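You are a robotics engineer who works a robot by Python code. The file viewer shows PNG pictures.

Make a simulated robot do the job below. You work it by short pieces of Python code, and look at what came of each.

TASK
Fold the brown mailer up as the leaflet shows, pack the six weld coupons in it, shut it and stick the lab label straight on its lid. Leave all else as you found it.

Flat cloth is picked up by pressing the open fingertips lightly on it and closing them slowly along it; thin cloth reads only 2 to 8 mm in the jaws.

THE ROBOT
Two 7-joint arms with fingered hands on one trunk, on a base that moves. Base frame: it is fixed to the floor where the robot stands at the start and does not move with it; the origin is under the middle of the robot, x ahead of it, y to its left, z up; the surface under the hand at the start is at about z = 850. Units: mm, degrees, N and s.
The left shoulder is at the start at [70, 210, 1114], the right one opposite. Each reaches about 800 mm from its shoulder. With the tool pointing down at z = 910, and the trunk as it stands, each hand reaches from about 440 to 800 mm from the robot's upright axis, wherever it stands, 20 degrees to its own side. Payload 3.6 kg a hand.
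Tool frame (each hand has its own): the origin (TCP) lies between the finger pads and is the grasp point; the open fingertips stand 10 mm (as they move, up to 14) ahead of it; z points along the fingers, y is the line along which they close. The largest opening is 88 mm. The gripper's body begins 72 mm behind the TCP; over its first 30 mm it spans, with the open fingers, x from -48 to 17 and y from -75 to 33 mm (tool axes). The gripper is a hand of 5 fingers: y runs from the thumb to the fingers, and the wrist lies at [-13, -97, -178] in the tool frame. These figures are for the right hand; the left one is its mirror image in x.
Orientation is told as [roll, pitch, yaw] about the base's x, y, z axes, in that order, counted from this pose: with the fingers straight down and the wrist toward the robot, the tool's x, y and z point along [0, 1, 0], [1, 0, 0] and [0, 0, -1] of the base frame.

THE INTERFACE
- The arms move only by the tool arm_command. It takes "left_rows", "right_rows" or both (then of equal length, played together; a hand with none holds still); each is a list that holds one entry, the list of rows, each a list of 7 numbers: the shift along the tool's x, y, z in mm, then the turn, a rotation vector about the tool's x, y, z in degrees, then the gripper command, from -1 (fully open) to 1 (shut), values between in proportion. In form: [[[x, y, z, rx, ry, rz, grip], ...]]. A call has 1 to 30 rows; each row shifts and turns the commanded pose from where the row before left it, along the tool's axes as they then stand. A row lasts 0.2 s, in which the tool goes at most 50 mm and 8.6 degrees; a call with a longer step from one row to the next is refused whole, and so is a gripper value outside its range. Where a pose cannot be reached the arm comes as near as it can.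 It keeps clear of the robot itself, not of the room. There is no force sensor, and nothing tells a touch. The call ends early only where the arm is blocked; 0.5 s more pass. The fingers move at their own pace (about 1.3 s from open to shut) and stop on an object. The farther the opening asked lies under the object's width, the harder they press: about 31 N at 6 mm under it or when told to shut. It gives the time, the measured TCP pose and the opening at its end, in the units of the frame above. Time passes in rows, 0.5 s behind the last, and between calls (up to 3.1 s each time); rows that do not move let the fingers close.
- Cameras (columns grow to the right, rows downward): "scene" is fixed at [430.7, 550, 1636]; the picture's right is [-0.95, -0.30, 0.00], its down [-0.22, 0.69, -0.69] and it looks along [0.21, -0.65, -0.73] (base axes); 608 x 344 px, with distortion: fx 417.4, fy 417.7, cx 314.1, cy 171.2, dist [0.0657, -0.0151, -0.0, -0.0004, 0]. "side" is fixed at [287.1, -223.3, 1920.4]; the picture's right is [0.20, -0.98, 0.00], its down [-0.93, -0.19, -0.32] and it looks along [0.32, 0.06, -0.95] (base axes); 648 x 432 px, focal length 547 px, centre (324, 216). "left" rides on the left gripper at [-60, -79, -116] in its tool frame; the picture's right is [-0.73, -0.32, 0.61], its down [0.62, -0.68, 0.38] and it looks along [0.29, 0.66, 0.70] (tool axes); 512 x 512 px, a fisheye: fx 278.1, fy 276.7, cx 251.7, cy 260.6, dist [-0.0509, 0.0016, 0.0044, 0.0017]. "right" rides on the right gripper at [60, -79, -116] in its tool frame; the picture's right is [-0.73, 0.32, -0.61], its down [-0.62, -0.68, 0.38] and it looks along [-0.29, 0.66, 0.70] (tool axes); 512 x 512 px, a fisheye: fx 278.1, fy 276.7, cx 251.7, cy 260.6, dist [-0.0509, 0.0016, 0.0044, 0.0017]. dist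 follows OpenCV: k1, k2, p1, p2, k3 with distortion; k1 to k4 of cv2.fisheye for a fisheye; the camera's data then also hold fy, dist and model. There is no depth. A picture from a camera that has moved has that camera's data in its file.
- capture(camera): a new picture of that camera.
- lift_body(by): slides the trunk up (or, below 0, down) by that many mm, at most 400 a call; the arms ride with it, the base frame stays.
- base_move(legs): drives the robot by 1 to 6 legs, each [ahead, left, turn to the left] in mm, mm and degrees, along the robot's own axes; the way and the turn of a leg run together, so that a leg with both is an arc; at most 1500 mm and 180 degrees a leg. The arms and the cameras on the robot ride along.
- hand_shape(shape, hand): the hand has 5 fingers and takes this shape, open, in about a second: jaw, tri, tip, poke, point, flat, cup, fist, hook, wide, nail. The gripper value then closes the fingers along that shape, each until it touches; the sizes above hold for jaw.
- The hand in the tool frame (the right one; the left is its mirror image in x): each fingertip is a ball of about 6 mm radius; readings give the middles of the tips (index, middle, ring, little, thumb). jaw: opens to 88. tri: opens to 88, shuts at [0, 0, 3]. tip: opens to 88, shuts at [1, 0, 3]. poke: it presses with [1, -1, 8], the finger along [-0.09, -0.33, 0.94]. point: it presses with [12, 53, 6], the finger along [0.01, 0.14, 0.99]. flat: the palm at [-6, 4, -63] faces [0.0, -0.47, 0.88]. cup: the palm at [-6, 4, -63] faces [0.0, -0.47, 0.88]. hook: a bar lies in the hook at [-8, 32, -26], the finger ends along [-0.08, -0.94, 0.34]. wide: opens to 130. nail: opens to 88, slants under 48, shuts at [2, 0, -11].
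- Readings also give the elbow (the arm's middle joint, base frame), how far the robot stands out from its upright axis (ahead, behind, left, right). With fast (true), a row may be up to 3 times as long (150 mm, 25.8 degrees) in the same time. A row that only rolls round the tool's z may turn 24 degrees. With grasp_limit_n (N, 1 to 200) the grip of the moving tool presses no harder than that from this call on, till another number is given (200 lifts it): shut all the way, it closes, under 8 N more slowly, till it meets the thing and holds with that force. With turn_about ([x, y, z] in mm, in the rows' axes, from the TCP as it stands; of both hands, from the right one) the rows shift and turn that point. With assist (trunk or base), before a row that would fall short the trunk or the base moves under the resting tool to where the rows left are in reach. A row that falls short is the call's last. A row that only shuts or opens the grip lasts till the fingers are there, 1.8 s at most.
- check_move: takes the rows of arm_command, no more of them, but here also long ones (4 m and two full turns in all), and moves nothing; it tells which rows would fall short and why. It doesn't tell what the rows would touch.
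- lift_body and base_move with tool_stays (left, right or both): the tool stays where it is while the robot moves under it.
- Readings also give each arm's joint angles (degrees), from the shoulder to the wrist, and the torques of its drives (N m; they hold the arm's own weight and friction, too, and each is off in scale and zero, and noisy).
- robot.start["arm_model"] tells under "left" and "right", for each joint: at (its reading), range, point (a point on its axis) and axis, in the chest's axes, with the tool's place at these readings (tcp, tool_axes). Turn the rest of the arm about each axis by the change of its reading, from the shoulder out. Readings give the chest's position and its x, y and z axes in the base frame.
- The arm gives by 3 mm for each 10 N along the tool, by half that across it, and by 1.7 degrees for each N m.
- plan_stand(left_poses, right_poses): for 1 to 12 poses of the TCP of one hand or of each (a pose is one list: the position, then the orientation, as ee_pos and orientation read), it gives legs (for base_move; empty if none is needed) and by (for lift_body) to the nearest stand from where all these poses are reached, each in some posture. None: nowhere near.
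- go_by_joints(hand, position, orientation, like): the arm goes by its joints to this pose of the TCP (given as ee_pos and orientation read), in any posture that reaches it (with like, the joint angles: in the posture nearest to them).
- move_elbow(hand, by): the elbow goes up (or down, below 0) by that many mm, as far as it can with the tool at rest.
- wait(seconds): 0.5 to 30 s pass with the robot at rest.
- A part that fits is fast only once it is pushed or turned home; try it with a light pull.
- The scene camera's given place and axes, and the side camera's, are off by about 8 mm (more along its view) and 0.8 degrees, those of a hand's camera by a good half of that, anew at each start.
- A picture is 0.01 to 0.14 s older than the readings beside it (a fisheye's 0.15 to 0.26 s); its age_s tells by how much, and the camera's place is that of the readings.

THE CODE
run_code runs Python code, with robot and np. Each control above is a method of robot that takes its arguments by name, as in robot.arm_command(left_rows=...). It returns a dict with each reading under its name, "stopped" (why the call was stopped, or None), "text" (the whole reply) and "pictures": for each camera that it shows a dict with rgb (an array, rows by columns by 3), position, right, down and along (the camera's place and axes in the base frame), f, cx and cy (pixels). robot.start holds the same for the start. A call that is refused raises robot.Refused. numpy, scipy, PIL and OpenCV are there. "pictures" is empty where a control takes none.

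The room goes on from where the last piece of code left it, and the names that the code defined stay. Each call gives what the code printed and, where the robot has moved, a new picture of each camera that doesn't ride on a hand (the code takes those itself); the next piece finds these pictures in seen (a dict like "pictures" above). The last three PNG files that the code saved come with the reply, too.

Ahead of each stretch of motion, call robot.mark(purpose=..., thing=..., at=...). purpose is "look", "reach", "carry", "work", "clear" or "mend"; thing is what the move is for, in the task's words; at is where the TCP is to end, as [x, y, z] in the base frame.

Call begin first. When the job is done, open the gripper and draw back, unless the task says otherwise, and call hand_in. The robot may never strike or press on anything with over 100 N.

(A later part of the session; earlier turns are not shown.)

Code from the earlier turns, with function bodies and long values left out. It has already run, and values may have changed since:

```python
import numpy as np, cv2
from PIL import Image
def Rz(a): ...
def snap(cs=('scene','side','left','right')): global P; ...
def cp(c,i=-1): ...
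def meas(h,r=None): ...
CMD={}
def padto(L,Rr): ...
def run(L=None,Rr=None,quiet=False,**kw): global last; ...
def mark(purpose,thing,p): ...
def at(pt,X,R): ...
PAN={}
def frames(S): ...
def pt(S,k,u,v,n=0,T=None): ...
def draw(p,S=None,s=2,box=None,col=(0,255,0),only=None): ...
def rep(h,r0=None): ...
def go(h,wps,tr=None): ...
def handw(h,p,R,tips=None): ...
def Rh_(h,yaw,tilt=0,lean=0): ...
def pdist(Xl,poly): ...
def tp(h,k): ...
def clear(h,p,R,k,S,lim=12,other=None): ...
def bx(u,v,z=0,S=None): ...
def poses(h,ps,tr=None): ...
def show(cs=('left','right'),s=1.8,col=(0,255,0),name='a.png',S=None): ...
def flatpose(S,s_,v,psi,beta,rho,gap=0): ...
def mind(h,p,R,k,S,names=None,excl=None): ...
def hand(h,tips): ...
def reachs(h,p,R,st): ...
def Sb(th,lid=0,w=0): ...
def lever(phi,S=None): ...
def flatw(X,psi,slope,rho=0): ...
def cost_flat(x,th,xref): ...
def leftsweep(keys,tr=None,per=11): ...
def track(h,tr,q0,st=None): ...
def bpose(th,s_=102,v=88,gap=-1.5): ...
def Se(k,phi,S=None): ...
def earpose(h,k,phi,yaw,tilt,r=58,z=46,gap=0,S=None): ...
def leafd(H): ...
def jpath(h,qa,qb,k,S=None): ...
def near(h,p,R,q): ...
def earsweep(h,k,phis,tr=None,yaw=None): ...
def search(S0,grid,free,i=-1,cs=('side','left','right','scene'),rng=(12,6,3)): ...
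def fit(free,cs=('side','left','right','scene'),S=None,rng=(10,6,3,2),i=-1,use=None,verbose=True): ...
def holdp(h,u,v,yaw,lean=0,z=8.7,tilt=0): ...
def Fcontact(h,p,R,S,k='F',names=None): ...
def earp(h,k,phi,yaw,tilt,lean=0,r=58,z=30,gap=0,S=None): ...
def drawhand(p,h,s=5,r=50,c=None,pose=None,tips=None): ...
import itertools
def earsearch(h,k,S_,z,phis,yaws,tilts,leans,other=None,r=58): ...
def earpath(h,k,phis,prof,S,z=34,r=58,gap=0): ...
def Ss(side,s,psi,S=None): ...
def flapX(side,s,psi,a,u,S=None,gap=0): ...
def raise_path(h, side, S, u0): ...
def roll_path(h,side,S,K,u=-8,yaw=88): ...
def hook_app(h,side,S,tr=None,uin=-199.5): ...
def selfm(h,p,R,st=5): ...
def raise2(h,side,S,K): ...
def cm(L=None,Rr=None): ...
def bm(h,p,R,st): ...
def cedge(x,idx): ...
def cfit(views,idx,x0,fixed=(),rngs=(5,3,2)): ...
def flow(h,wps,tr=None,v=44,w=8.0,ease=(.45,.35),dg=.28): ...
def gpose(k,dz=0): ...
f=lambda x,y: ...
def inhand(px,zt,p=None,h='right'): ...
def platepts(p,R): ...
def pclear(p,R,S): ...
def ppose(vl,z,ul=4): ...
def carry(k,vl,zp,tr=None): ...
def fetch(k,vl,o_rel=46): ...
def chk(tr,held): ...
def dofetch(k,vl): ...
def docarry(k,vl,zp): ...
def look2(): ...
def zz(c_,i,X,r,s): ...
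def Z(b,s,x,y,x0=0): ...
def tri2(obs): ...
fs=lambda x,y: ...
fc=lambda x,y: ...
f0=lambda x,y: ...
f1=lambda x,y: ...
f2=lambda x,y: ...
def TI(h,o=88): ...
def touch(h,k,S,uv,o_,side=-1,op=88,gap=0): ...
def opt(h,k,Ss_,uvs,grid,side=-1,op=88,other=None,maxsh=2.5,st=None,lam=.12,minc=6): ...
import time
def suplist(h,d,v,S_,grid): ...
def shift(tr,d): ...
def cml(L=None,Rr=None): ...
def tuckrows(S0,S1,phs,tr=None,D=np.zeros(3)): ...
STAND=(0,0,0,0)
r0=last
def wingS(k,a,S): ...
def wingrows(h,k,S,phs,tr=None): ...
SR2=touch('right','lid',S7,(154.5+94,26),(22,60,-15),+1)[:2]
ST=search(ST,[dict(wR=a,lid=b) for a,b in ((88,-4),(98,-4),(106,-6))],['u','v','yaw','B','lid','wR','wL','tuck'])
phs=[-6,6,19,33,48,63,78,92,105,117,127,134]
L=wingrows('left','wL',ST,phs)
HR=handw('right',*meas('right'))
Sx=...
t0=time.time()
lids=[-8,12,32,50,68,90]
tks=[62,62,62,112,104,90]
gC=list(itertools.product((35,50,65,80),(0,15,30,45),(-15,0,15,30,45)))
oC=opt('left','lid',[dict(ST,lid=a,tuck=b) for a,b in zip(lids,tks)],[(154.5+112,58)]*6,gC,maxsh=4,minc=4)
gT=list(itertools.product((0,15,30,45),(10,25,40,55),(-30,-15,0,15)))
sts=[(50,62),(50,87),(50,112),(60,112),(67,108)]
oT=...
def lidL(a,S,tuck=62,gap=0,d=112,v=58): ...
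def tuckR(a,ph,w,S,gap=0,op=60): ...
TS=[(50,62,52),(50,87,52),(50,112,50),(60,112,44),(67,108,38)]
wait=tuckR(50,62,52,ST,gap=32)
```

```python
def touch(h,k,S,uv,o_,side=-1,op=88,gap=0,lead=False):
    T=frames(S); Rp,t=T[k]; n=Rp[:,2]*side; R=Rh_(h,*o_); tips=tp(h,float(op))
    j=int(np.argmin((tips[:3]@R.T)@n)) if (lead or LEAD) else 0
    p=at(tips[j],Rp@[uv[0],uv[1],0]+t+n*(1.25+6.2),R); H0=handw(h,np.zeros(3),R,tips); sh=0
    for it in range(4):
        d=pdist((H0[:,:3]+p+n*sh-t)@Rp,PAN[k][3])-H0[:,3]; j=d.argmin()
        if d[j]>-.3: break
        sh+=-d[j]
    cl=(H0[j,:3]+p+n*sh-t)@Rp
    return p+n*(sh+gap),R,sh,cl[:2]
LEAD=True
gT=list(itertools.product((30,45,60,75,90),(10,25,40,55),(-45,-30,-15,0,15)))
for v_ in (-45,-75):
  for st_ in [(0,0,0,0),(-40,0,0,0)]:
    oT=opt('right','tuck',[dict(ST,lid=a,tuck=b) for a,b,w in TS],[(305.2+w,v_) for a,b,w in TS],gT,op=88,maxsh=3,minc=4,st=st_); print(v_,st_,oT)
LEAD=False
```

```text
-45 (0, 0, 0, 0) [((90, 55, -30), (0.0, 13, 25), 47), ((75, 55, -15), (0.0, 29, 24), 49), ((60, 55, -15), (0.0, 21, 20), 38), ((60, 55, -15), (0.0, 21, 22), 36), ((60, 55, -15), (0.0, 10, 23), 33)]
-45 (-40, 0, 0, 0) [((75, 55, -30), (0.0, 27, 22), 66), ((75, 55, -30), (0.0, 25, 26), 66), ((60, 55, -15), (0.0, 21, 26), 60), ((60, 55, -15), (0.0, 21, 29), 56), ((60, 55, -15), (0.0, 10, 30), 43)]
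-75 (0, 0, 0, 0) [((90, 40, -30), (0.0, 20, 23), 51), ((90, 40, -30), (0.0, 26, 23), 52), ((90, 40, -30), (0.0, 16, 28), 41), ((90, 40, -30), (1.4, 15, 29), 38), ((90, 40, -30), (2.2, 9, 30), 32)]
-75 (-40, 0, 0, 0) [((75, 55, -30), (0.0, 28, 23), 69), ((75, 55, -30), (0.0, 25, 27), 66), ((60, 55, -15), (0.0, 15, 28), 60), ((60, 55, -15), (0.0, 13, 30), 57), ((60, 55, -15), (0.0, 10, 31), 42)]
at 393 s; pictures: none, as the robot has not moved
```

```python
def tuckR(a,ph,w,S,gap=0,op=88):
    o_=(np.interp(ph,[62,112],[86,78]),46,np.interp(ph,[62,112],[-24,-26]))
    return touch('right','tuck',dict(S,lid=a,tuck=ph),(305.2+w,-62),o_,-1,op=op,gap=gap,lead=True)
for a,ph,w in TS:
    p,R,sh,cl=tuckR(a,ph,w,ST); print(p.round(0),round(sh,1),cl.round(0),clear('right',p,R,88.,dict(ST,lid=a,tuck=ph),lim=12,other=handw('left',*lidL(a,ST,ph),tp('left',88.))),bm('right',p,R,STAND))
wp=tuckR(50,62,52,ST,gap=18); WAIT=(wp[0]+[0,-85,0],Rh_('right',80,42,-20))
Rr=flow('right',[(SR2[0]+[-50,-22,8],Rh_('right',25,52,-11)),(np.array([-128,-85,152.]),Rh_('right',36,32,-5)),(np.array([-145,-160,158.]),Rh_('right',56,26,-8)),WAIT])
C0=lidL(-10,ST,gap=7)
Ro=Rh_('left',42,13,24); Ro2=Rh_('left',44,8,34)
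L=flow('left',[(at(TI('left'),bx(36,122,172),Ro),Ro),(at(TI('left'),bx(72,138,180),Ro2),Ro2),(at(TI('left'),bx(108,124,188),C0[1]),C0[1]),C0])
L,Rr=padto(L,Rr); S_=dict(ST,lid=-10,wL=86,wR=86)
for j,(x,y) in enumerate(zip(L,Rr)):
    a=clear('left',x[0],x[1],88.,S_,lim=8); b=clear('right',y[0],y[1],88.,S_,lim=8)
    print(j,{k:(v[0] if isinstance(v,tuple) else v) for k,v in a.items()},{k:(v[0] if isinstance(v,tuple) else v) for k,v in b.items()},end=' | ')
print([clear('right',*WAIT,88.,dict(ST,lid=a),lim=15) for a in (20,35,50)])
L2=poses('left',[lidL(a,ST) for a in (-4,4,14,24,37,50)],L); L2,R2=padto(L2,Rr); R2=poses('right',[tuckR(*x,ST)[:2] for x in TS],R2)
print(len(L),cml(L,Rr),cml(L2,R2))
```

```text
[-177. -106.  126.] 0 [357. -62.] {'tuck': (0, (-8, 50, 3))} 22
[-180.  -97.   99.] 0 [357. -62.] {'tuck': (0, (-23, 50, 0))} 21
[-163.  -96.   87.] 0 [355. -62.] {'F': (9, (0, -50, 1)), 'tuck': (0, (-23, 50, 0)), 'eFR': (10, (0, -50, 1)), 'sR': (9, (0, -50, 1))} 23
[-168.  -96.   68.] 0 [349. -62.] {'tuck': (0, (-23, 50, 0))} 25
[-174.  -96.   57.] 0.6 [331. -78.] {'F': (9, (-9, 50, 2)), 'tuck': (0, (-36, 48, -15))} 26
0 {'wL': -7} {} | 1 {} {} | 2 {} {} | 3 {} {} | 4 {'lid': 6, 'wL': 8} {} | 5 {'lid': 7} {} | 6 {'lid': 5, 'tuck': 7} {} | 7 {'lid': 5, 'tuck': 7} {} | 8 {'lid': 5, 'tuck': 7} {} | 9 {'lid': 5, 'tuck': 7} {} | 10 {'lid': 5, 'tuck': 7} {} | 11 {'lid': 5, 'tuck': 7} {} | 12 {'lid': 5, 'tuck': 7} {} | [{}, {}, {}]
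13 ['every row is in reach'] ['every row is in reach']
at 395 s; pictures: scene, side
```

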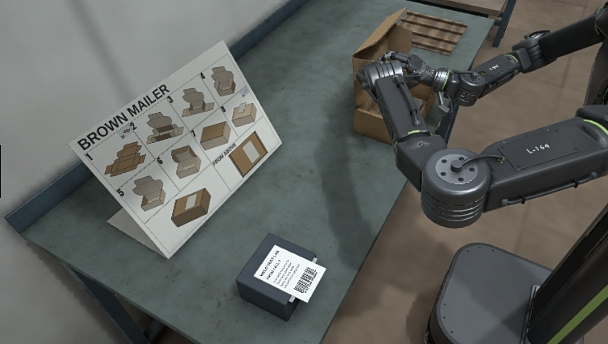

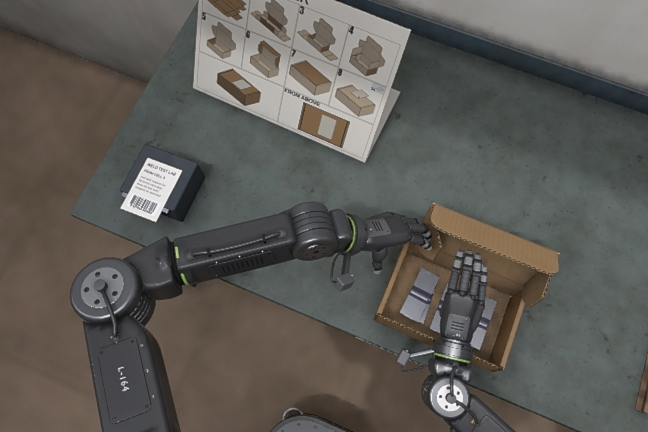

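```python
L2=poses('left',[lidL(a,ST) for a in (-5,3,12,19,23)],L)
mark('work','brown mailer: shut the lid',lidL(90,ST)[0])
run(L2,Rr)
snap(); Sx=search(dict(ST,lid=23),[dict(lid=a) for a in (17,23)],['u','v','yaw','B','lid','wL','wR','tuck','sL','sR']); show(S=Sx)
Image.fromarray(np.hstack([draw(cp('side'),s=5,box=(360,200,570,390),col=None)])).save('b.png')
```

```text
left p [-63.3  84.9 182.5] err [ 0.7 -0.7  0.3] rot err [-0.1 -0.2 -0. ] open 87.8 q [85, 42, -86, 94, 109, -50, 4]
right p [-185.  -190.2  143.1] err [-1.1  0.9  0.7] rot err [0.2 0.  0.2] open 79.8 q [-19, 57, 12, 120, 129, -48, -86]
{'u': -74.6, 'v': -11.6, 'yaw': -0.6, 'B': 92.3, 'lid': 18.6, 'wL': 96.3, 'wR': 89.7, 'tuck': 62.0, 'sL': 90.6, 'sR': 90.1} n [136, 104, 153, 133] med 0.39
at 401 s; pictures: scene, side, a.png, b.png
```

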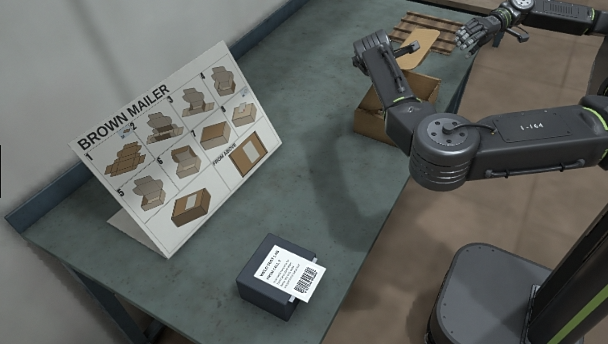

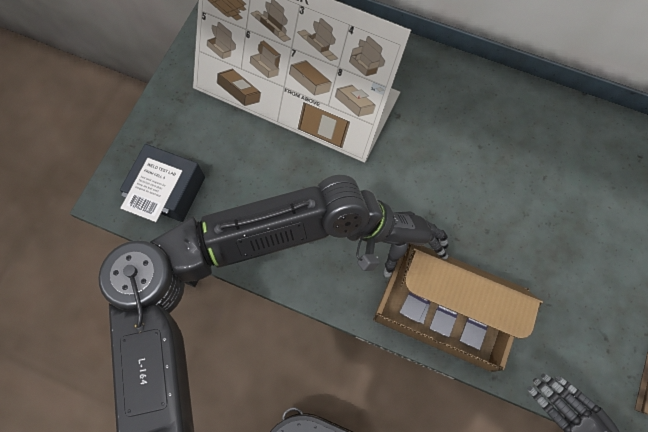

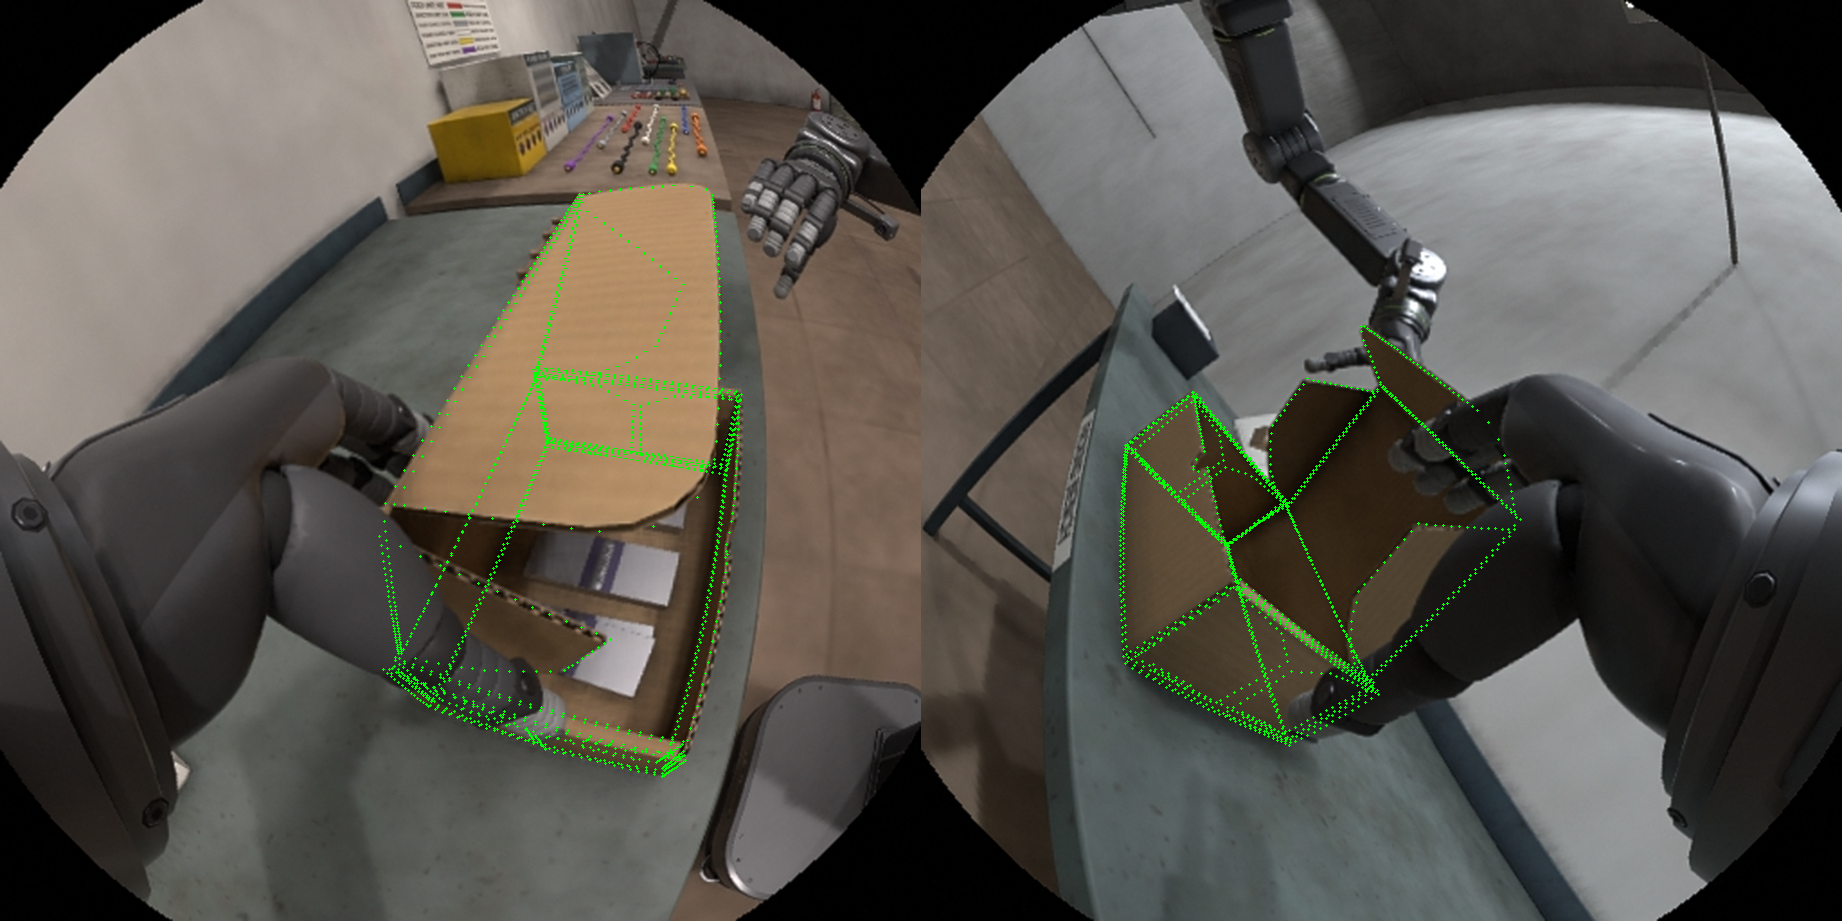

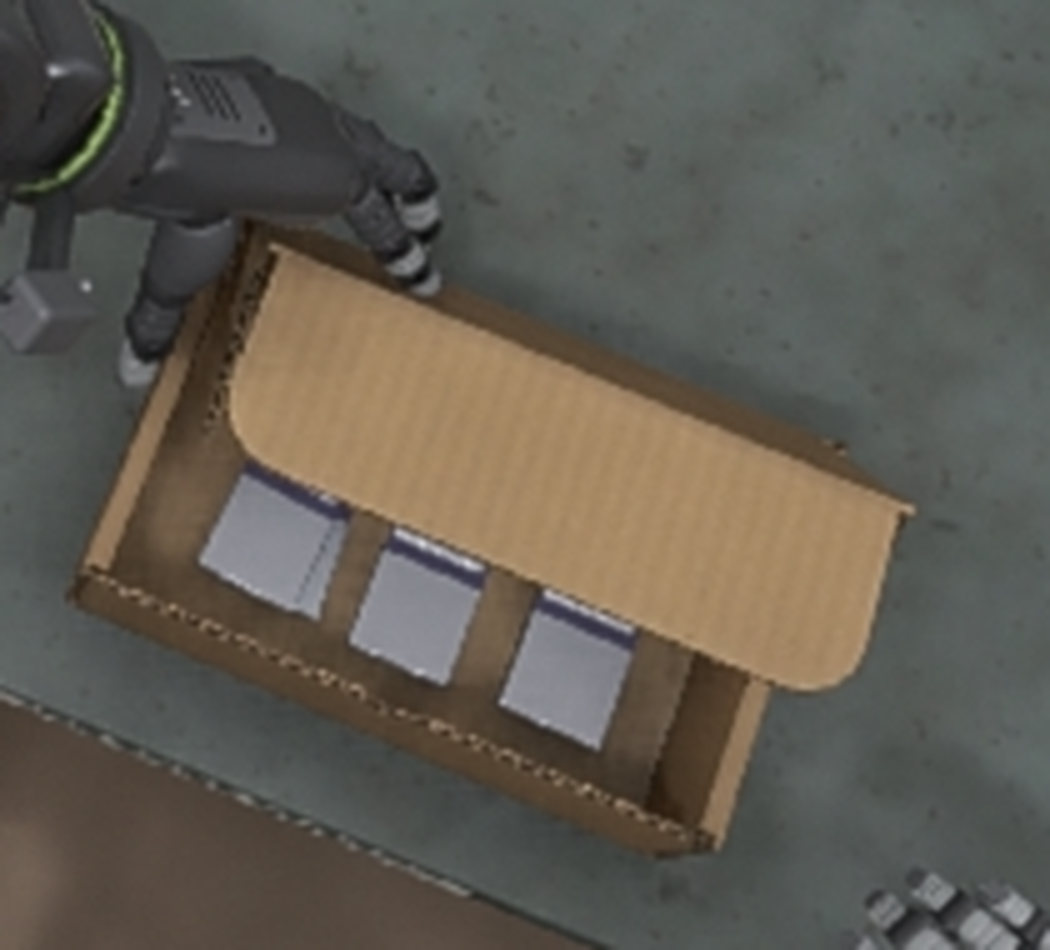

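```python
ST.update(u=Sx['u'],v=Sx['v'],yaw=Sx['yaw'],wL=96,wR=89,sL=90.5,sR=90.2)
L=poses('left',[lidL(a,ST) for a in (27,32,38,45,51)])
run(L); rep('left',r0)
snap(); Sx=search(dict(ST,lid=47,B=92),[dict(lid=a) for a in (41,47)],['u','v','yaw','B','lid','wL','wR','tuck','F']); show(S=Sx)
Image.fromarray(np.hstack([draw(cp('side'),s=5,box=(360,200,570,390),col=None)])).save('b.png')
```

```text
left p [-108.5   86.1  153. ] err [ 0.4 -0.5 -0.7] rot err [ 0.1 -0.1  0.2] open 86.2 q [89, 47, -93, 112, 85, -46, 21]
right p [-184.9 -189.6  143.3] err [-1.   1.4  0.9] rot err [0.2 0.  0.2] open 79.8 q [-19, 57, 12, 120, 129, -48, -86]
left tips [[-79.6, 45.9, 154.0], [-141.9, 123.4, 150.4]] F [-2.9 -0.3  3.3]
{'u': -75.4, 'v': -12.4, 'yaw': -0.9, 'B': 91.3, 'lid': 48.1, 'wL': 100.2, 'wR': 87.9, 'tuck': 61.1, 'F': 91.7} n [52, 85, 157, 66] med 0.49
at 405 s; pictures: scene, side, a.png, b.png
```

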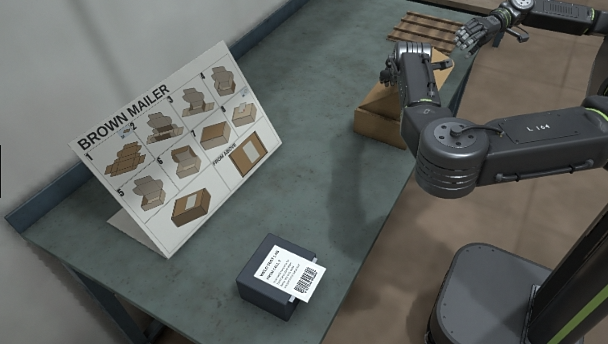

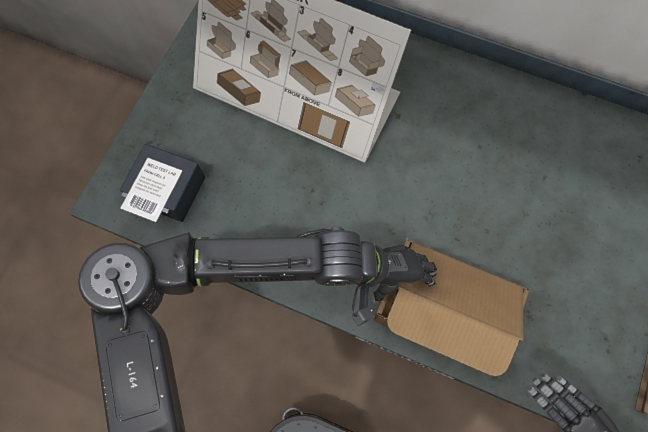

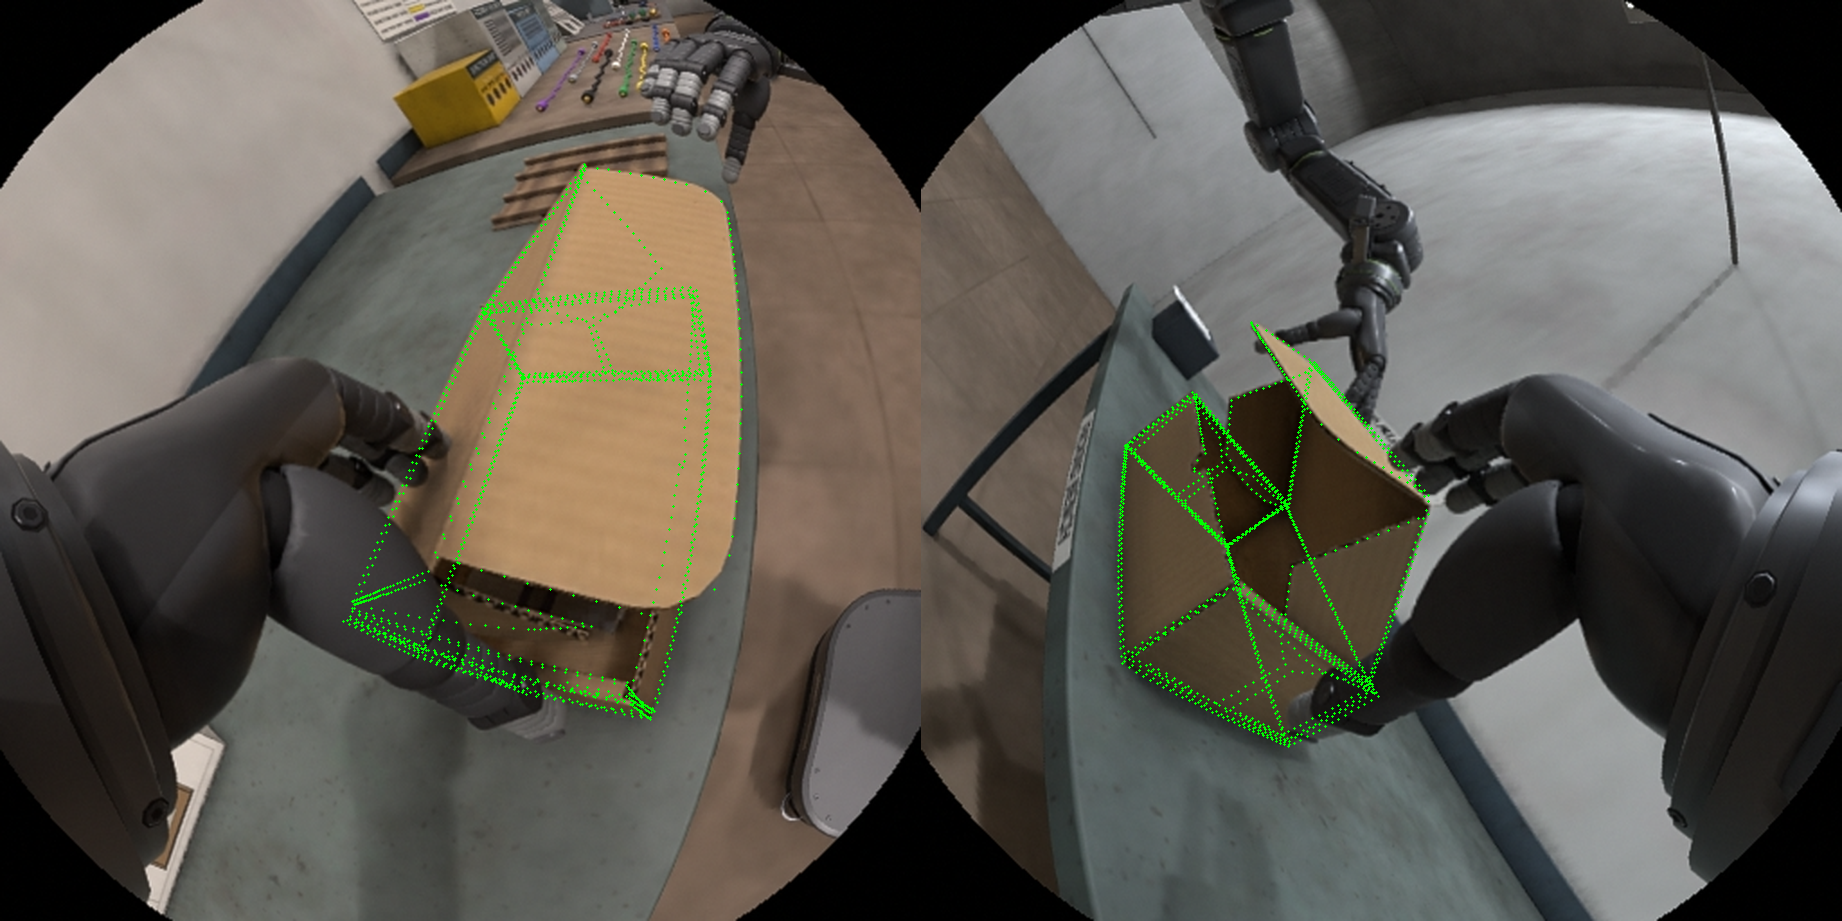

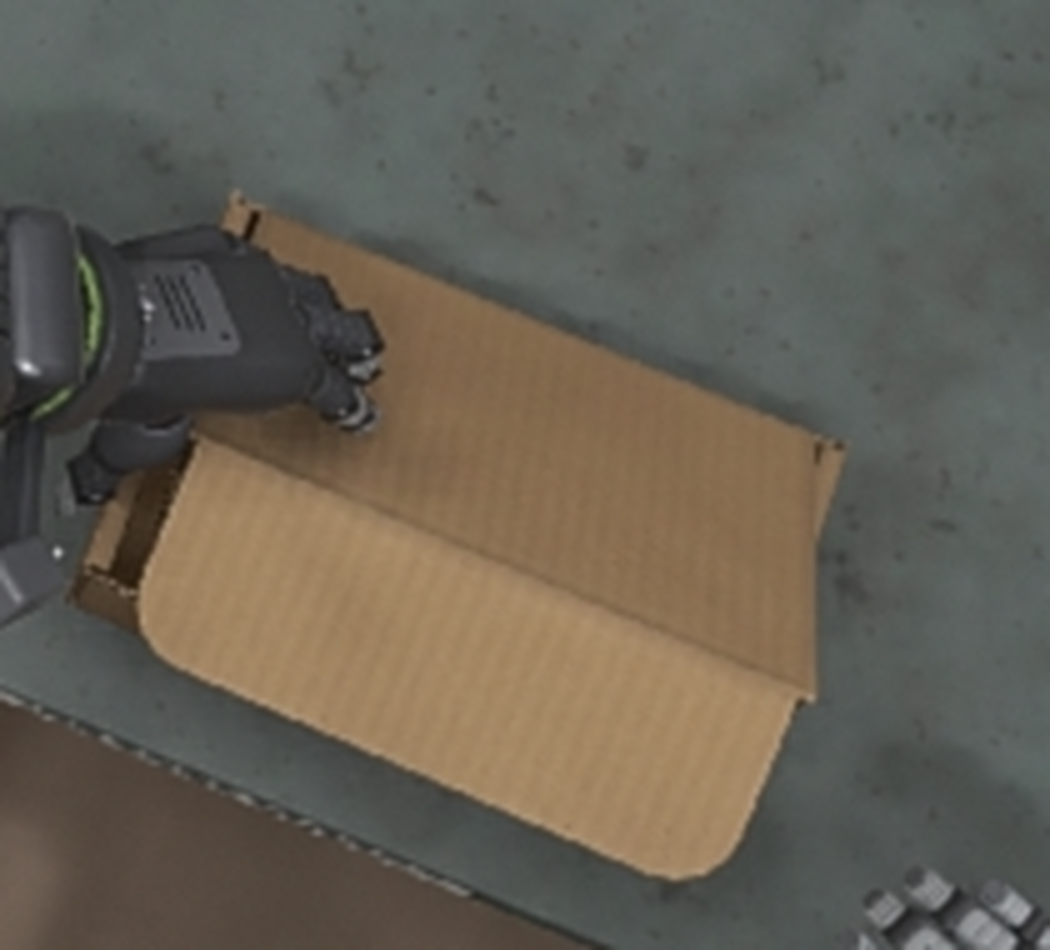

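```python
ST.update(u=Sx['u'],v=Sx['v'],yaw=Sx['yaw'],F=91.5); SB=dict(ST,B=91.3)
a0=tuckR(48.3,61,52,SB,gap=9)[:2]
Rr=flow('right',[(a0[0]+[0,-22,6],a0[1]),a0],ease=(.45,.5)); n0=len(Rr)
seq=[(48.3,66,52),(48.5,78,52),(49,90,52),(50.5,101,51),(52.5,109,50),(54,113,49)]
Rr=poses('right',[tuckR(*x,SB)[:2] for x in seq],Rr)
L=go('left',[dict(n=n0+3)]); L=poses('left',[lidL(a,ST) for a in (53,55.2,57)],L)
for x,s_ in zip(Rr[n0:],seq): print(clear('right',x[0],x[1],88.,dict(SB,lid=s_[0],tuck=s_[1]),lim=8))
t=cml(L,Rr); print(len(L),len(Rr),t)
mark('work','brown mailer: tuck the flap in',tuckR(67,108,38,SB)[0])
run(L,Rr); rep('left',r0); rep('right',r0)
snap(); Sx=search(SB,[dict(lid=a,tuck=b) for a,b in ((54,112),(56,102),(58,94))],['u','v','yaw','B','lid','tuck','F']); show(S=Sx)
print('tip',(Rz(-Sx['yaw'])@(pt(Sx,'tuck',377.2,0,-1.25)-bx(0,0,0,Sx))).round(1),'wall',(Rz(-Sx['yaw'])@(pt(Sx,'F',-155,50,1.25)-bx(0,0,0,Sx))).round(1))
```

```text
{'tuck': (0, (-9, 50, 3))}
{'tuck': (0, (-22, 49, 0))}
{'tuck': (0, (-23, 50, 0))}
{'tuck': (0, (-23, 50, 0))}
{'tuck': (0, (-22, 50, 0))}
{'tuck': (0, (-22, 50, 0))}
10 10 ['every row is in reach']
left p [-115.4   87.4  144.5] err [ 1.4  1.4 -0.4] rot err [ 0.1 -0.   0.1] open 85.5 q [88, 47, -94, 114, 80, -46, 24]
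right p [-172.4  -94.2   76.4] err [-3.9  1.7  1.1] rot err [ 0.2 -0.3  0.4] open 79.8 q [-12, 43, -11, 121, 114, -31, -93]
left tips [[-86.8, 47.4, 145.6], [-148.5, 124.9, 142.0]] F [-0.5 -0.6  3.2]
right tips [[-168.8, -56.5, 109.9], [-178.3, -126.8, 40.1]] F [-3.1 -4.3 -1.2]
{'u': -74.3, 'v': -12.0, 'yaw': -0.7, 'B': 88.6, 'lid': 63.0, 'tuck': 101.9, 'F': 93.0} n [68, 96, 105, 53] med 0.5
tip [-75.5  -0.   81.8] wall [-71.5  50.   79.3]
at 411 s; pictures: scene, side, a.png
```

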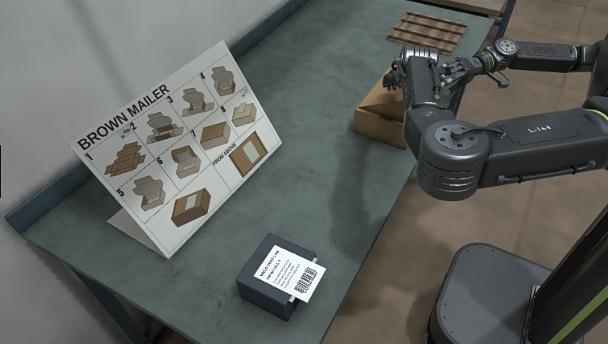

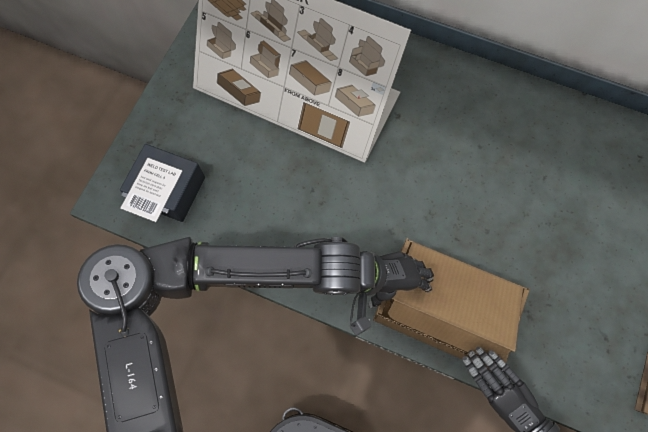

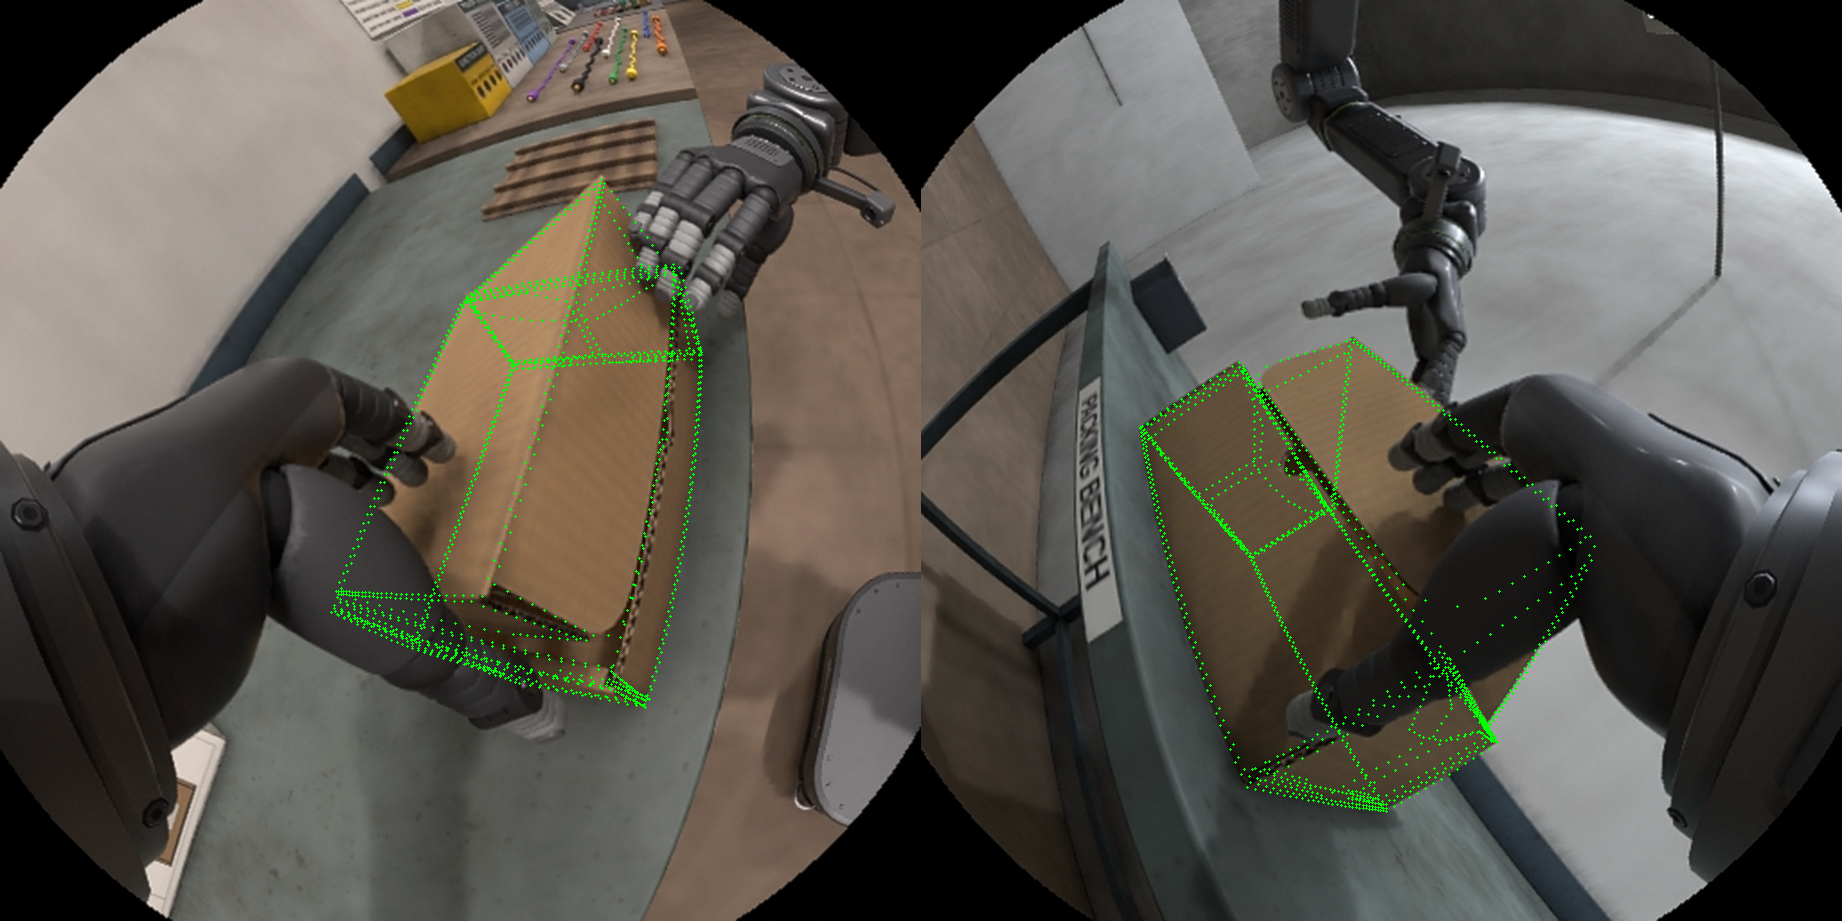

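```python
for init in ((56,107,90,91),(58,105,89,90.5)):
    Sy=fit(['B','lid','tuck','F'],S=dict(SB,u=-74.8,v=-12.2,yaw=-.8,lid=init[0],tuck=init[1],B=init[2],F=init[3]),rng=(3,2,1.5))
    print('tip',(Rz(-Sy['yaw'])@(pt(Sy,'tuck',377.2,0,-1.25)-bx(0,0,0,Sy))).round(1),'wall',(Rz(-Sy['yaw'])@(pt(Sy,'F',-155,50,1.25)-bx(0,0,0,Sy))).round(1))
Image.fromarray(np.hstack([draw(cp('left'),Sy,s=5,box=(240,210,410,400),only=['tuck','F','lid']),draw(cp('right'),Sy,s=5,box=(130,170,300,360),only=['tuck','F','lid'])])).save('a.png')
Image.fromarray(np.hstack([draw(cp('left'),Sy,s=5,box=(240,210,410,400),col=None),draw(cp('right'),Sy,s=5,box=(130,170,300,360),col=None)])).save('b.png')
```

```text
{'B': 91.2, 'lid': 56.1, 'tuck': 109.1, 'F': 92.4} n [34, 69, 73, 49] med 0.41
tip [-69.9  -0.   90.6] wall [-72.3  50.   79.3]
{'B': 89.4, 'lid': 60.9, 'tuck': 104.2, 'F': 91.2} n [49, 70, 72, 48] med 0.39
tip [-73.7  -0.   84.7] wall [-73.8  50.   79.4]
at 411 s; pictures: a.png, b.png
```

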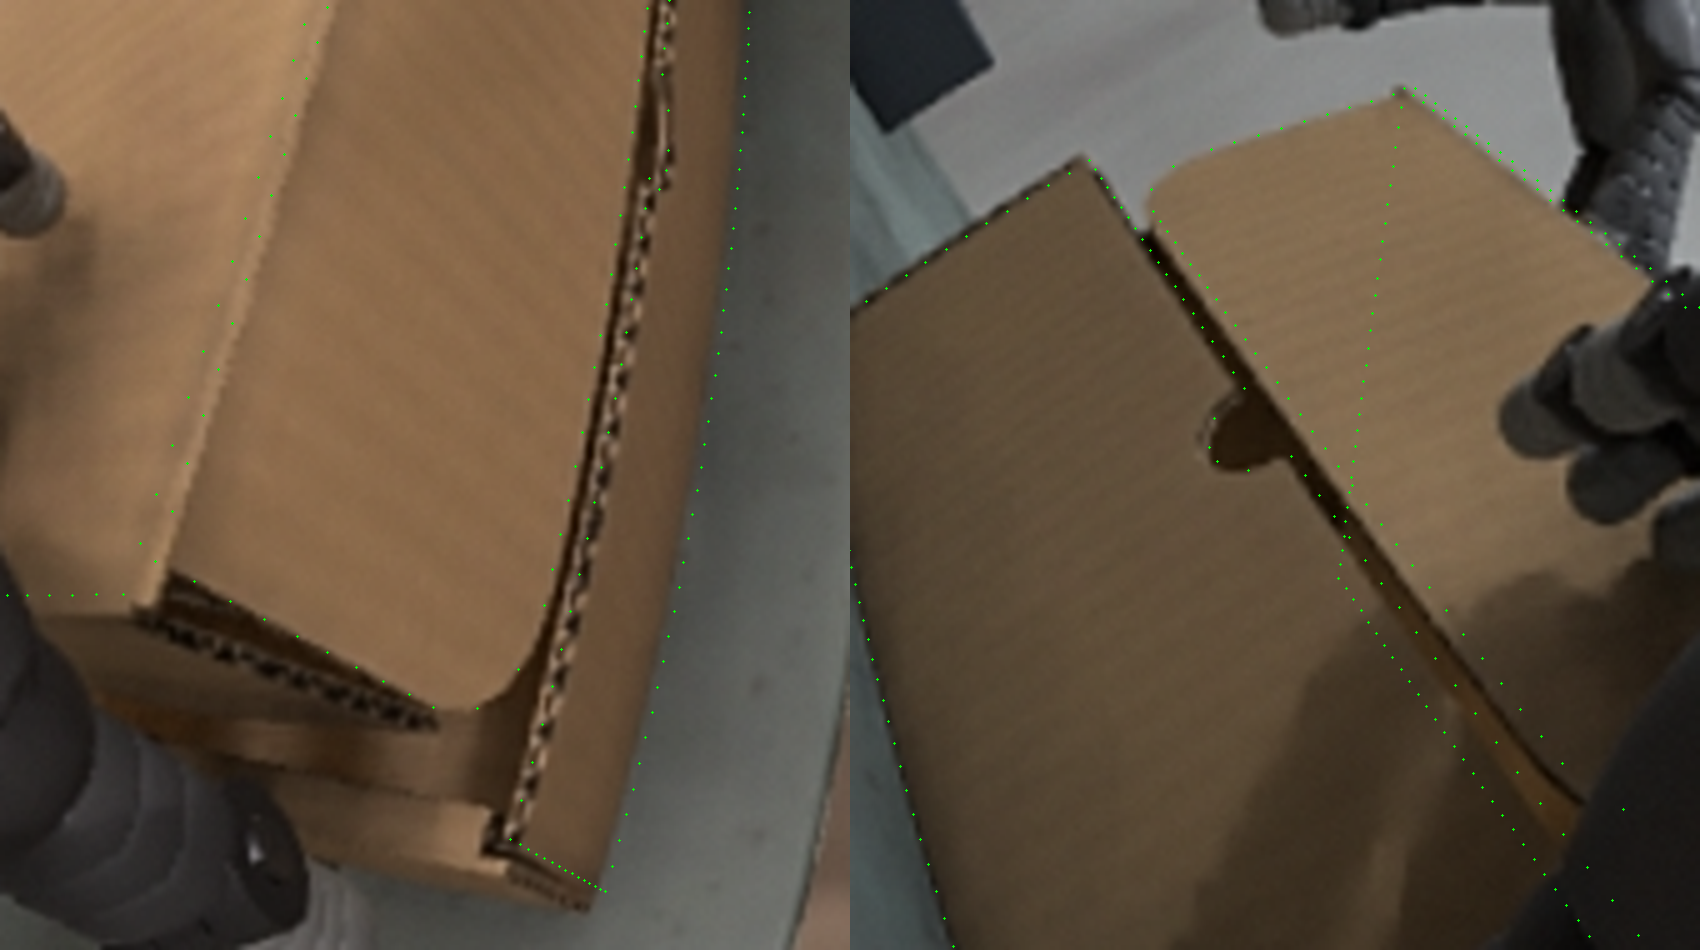

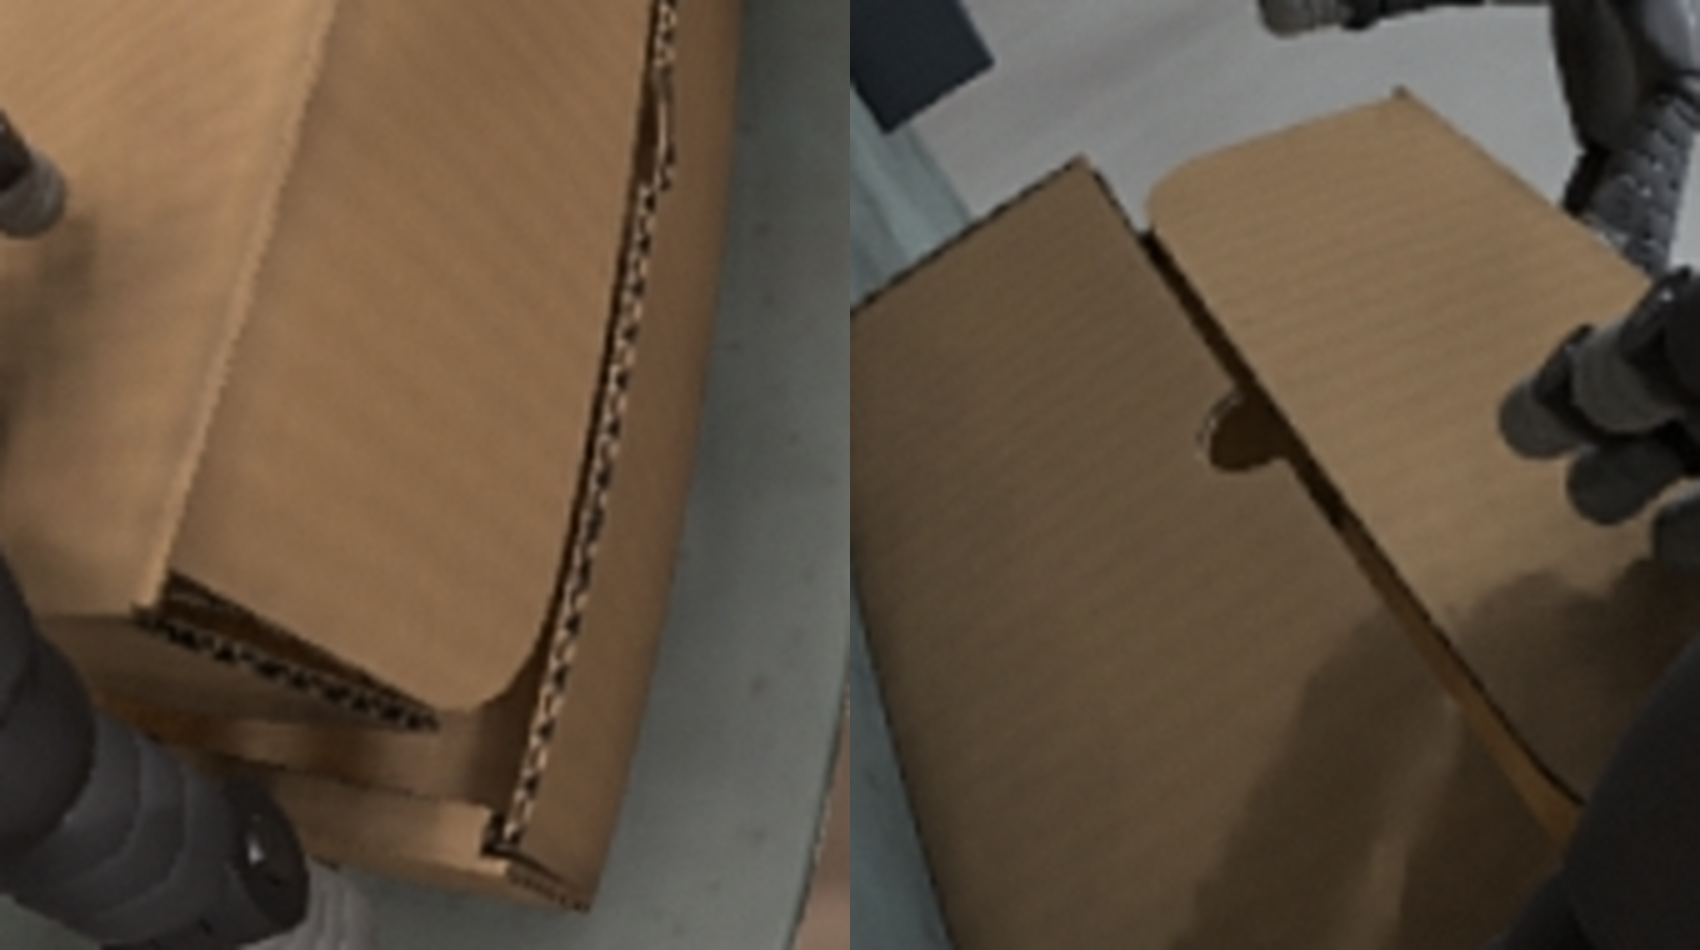

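```python
p0,R0_=CMD['right']
run(None,go('right',[dict(p=p0+[6,0,1.5],n=2)])); rep('right',r0)
snap()
def rept(Sy): print('tip',(Rz(-Sy['yaw'])@(pt(Sy,'tuck',377.2,0,-1.25)-bx(0,0,0,Sy))).round(1),'wall',(Rz(-Sy['yaw'])@(pt(Sy,'F',-155,50,1.25)-bx(0,0,0,Sy))).round(1))
Sy=fit(['u','v','yaw','B','lid','tuck','F'],S=dict(Sy,lid=59.5,tuck=109),rng=(5,3,2,1.5)); rept(Sy)
Image.fromarray(np.hstack([draw(cp('left'),Sy,s=5,box=(240,210,410,400),only=['tuck','F','lid']),draw(cp('right'),Sy,s=5,box=(130,170,300,360),only=['tuck','F','lid'])])).save('a.png')
```

```text
left p [-114.8   86.6  143.9] err [ 1.9  0.6 -1. ] rot err [-0.1 -0.   0.1] open 85.5 q [88, 47, -94, 114, 80, -46, 24]
right p [-164.9  -95.7   77.6] err [-2.4  0.2  0.8] rot err [ 0.3 -0.1  0.3] open 79.8 q [-10, 44, -11, 120, 114, -31, -92]
right tips [[-161.0, -57.9, 111.1], [-171.0, -128.2, 41.3]] F [-3.4 -0.9 -0.5]
{'u': -64.6, 'v': -12.6, 'yaw': 2.1, 'B': 93.1, 'lid': 54.8, 'tuck': 101.4, 'F': 85.2} n [39, 71, 89, 42] med 0.33
tip [-81.7   0.   91.8] wall [-82.1  50.   79.3]
at 414 s; pictures: scene, side, a.png
```

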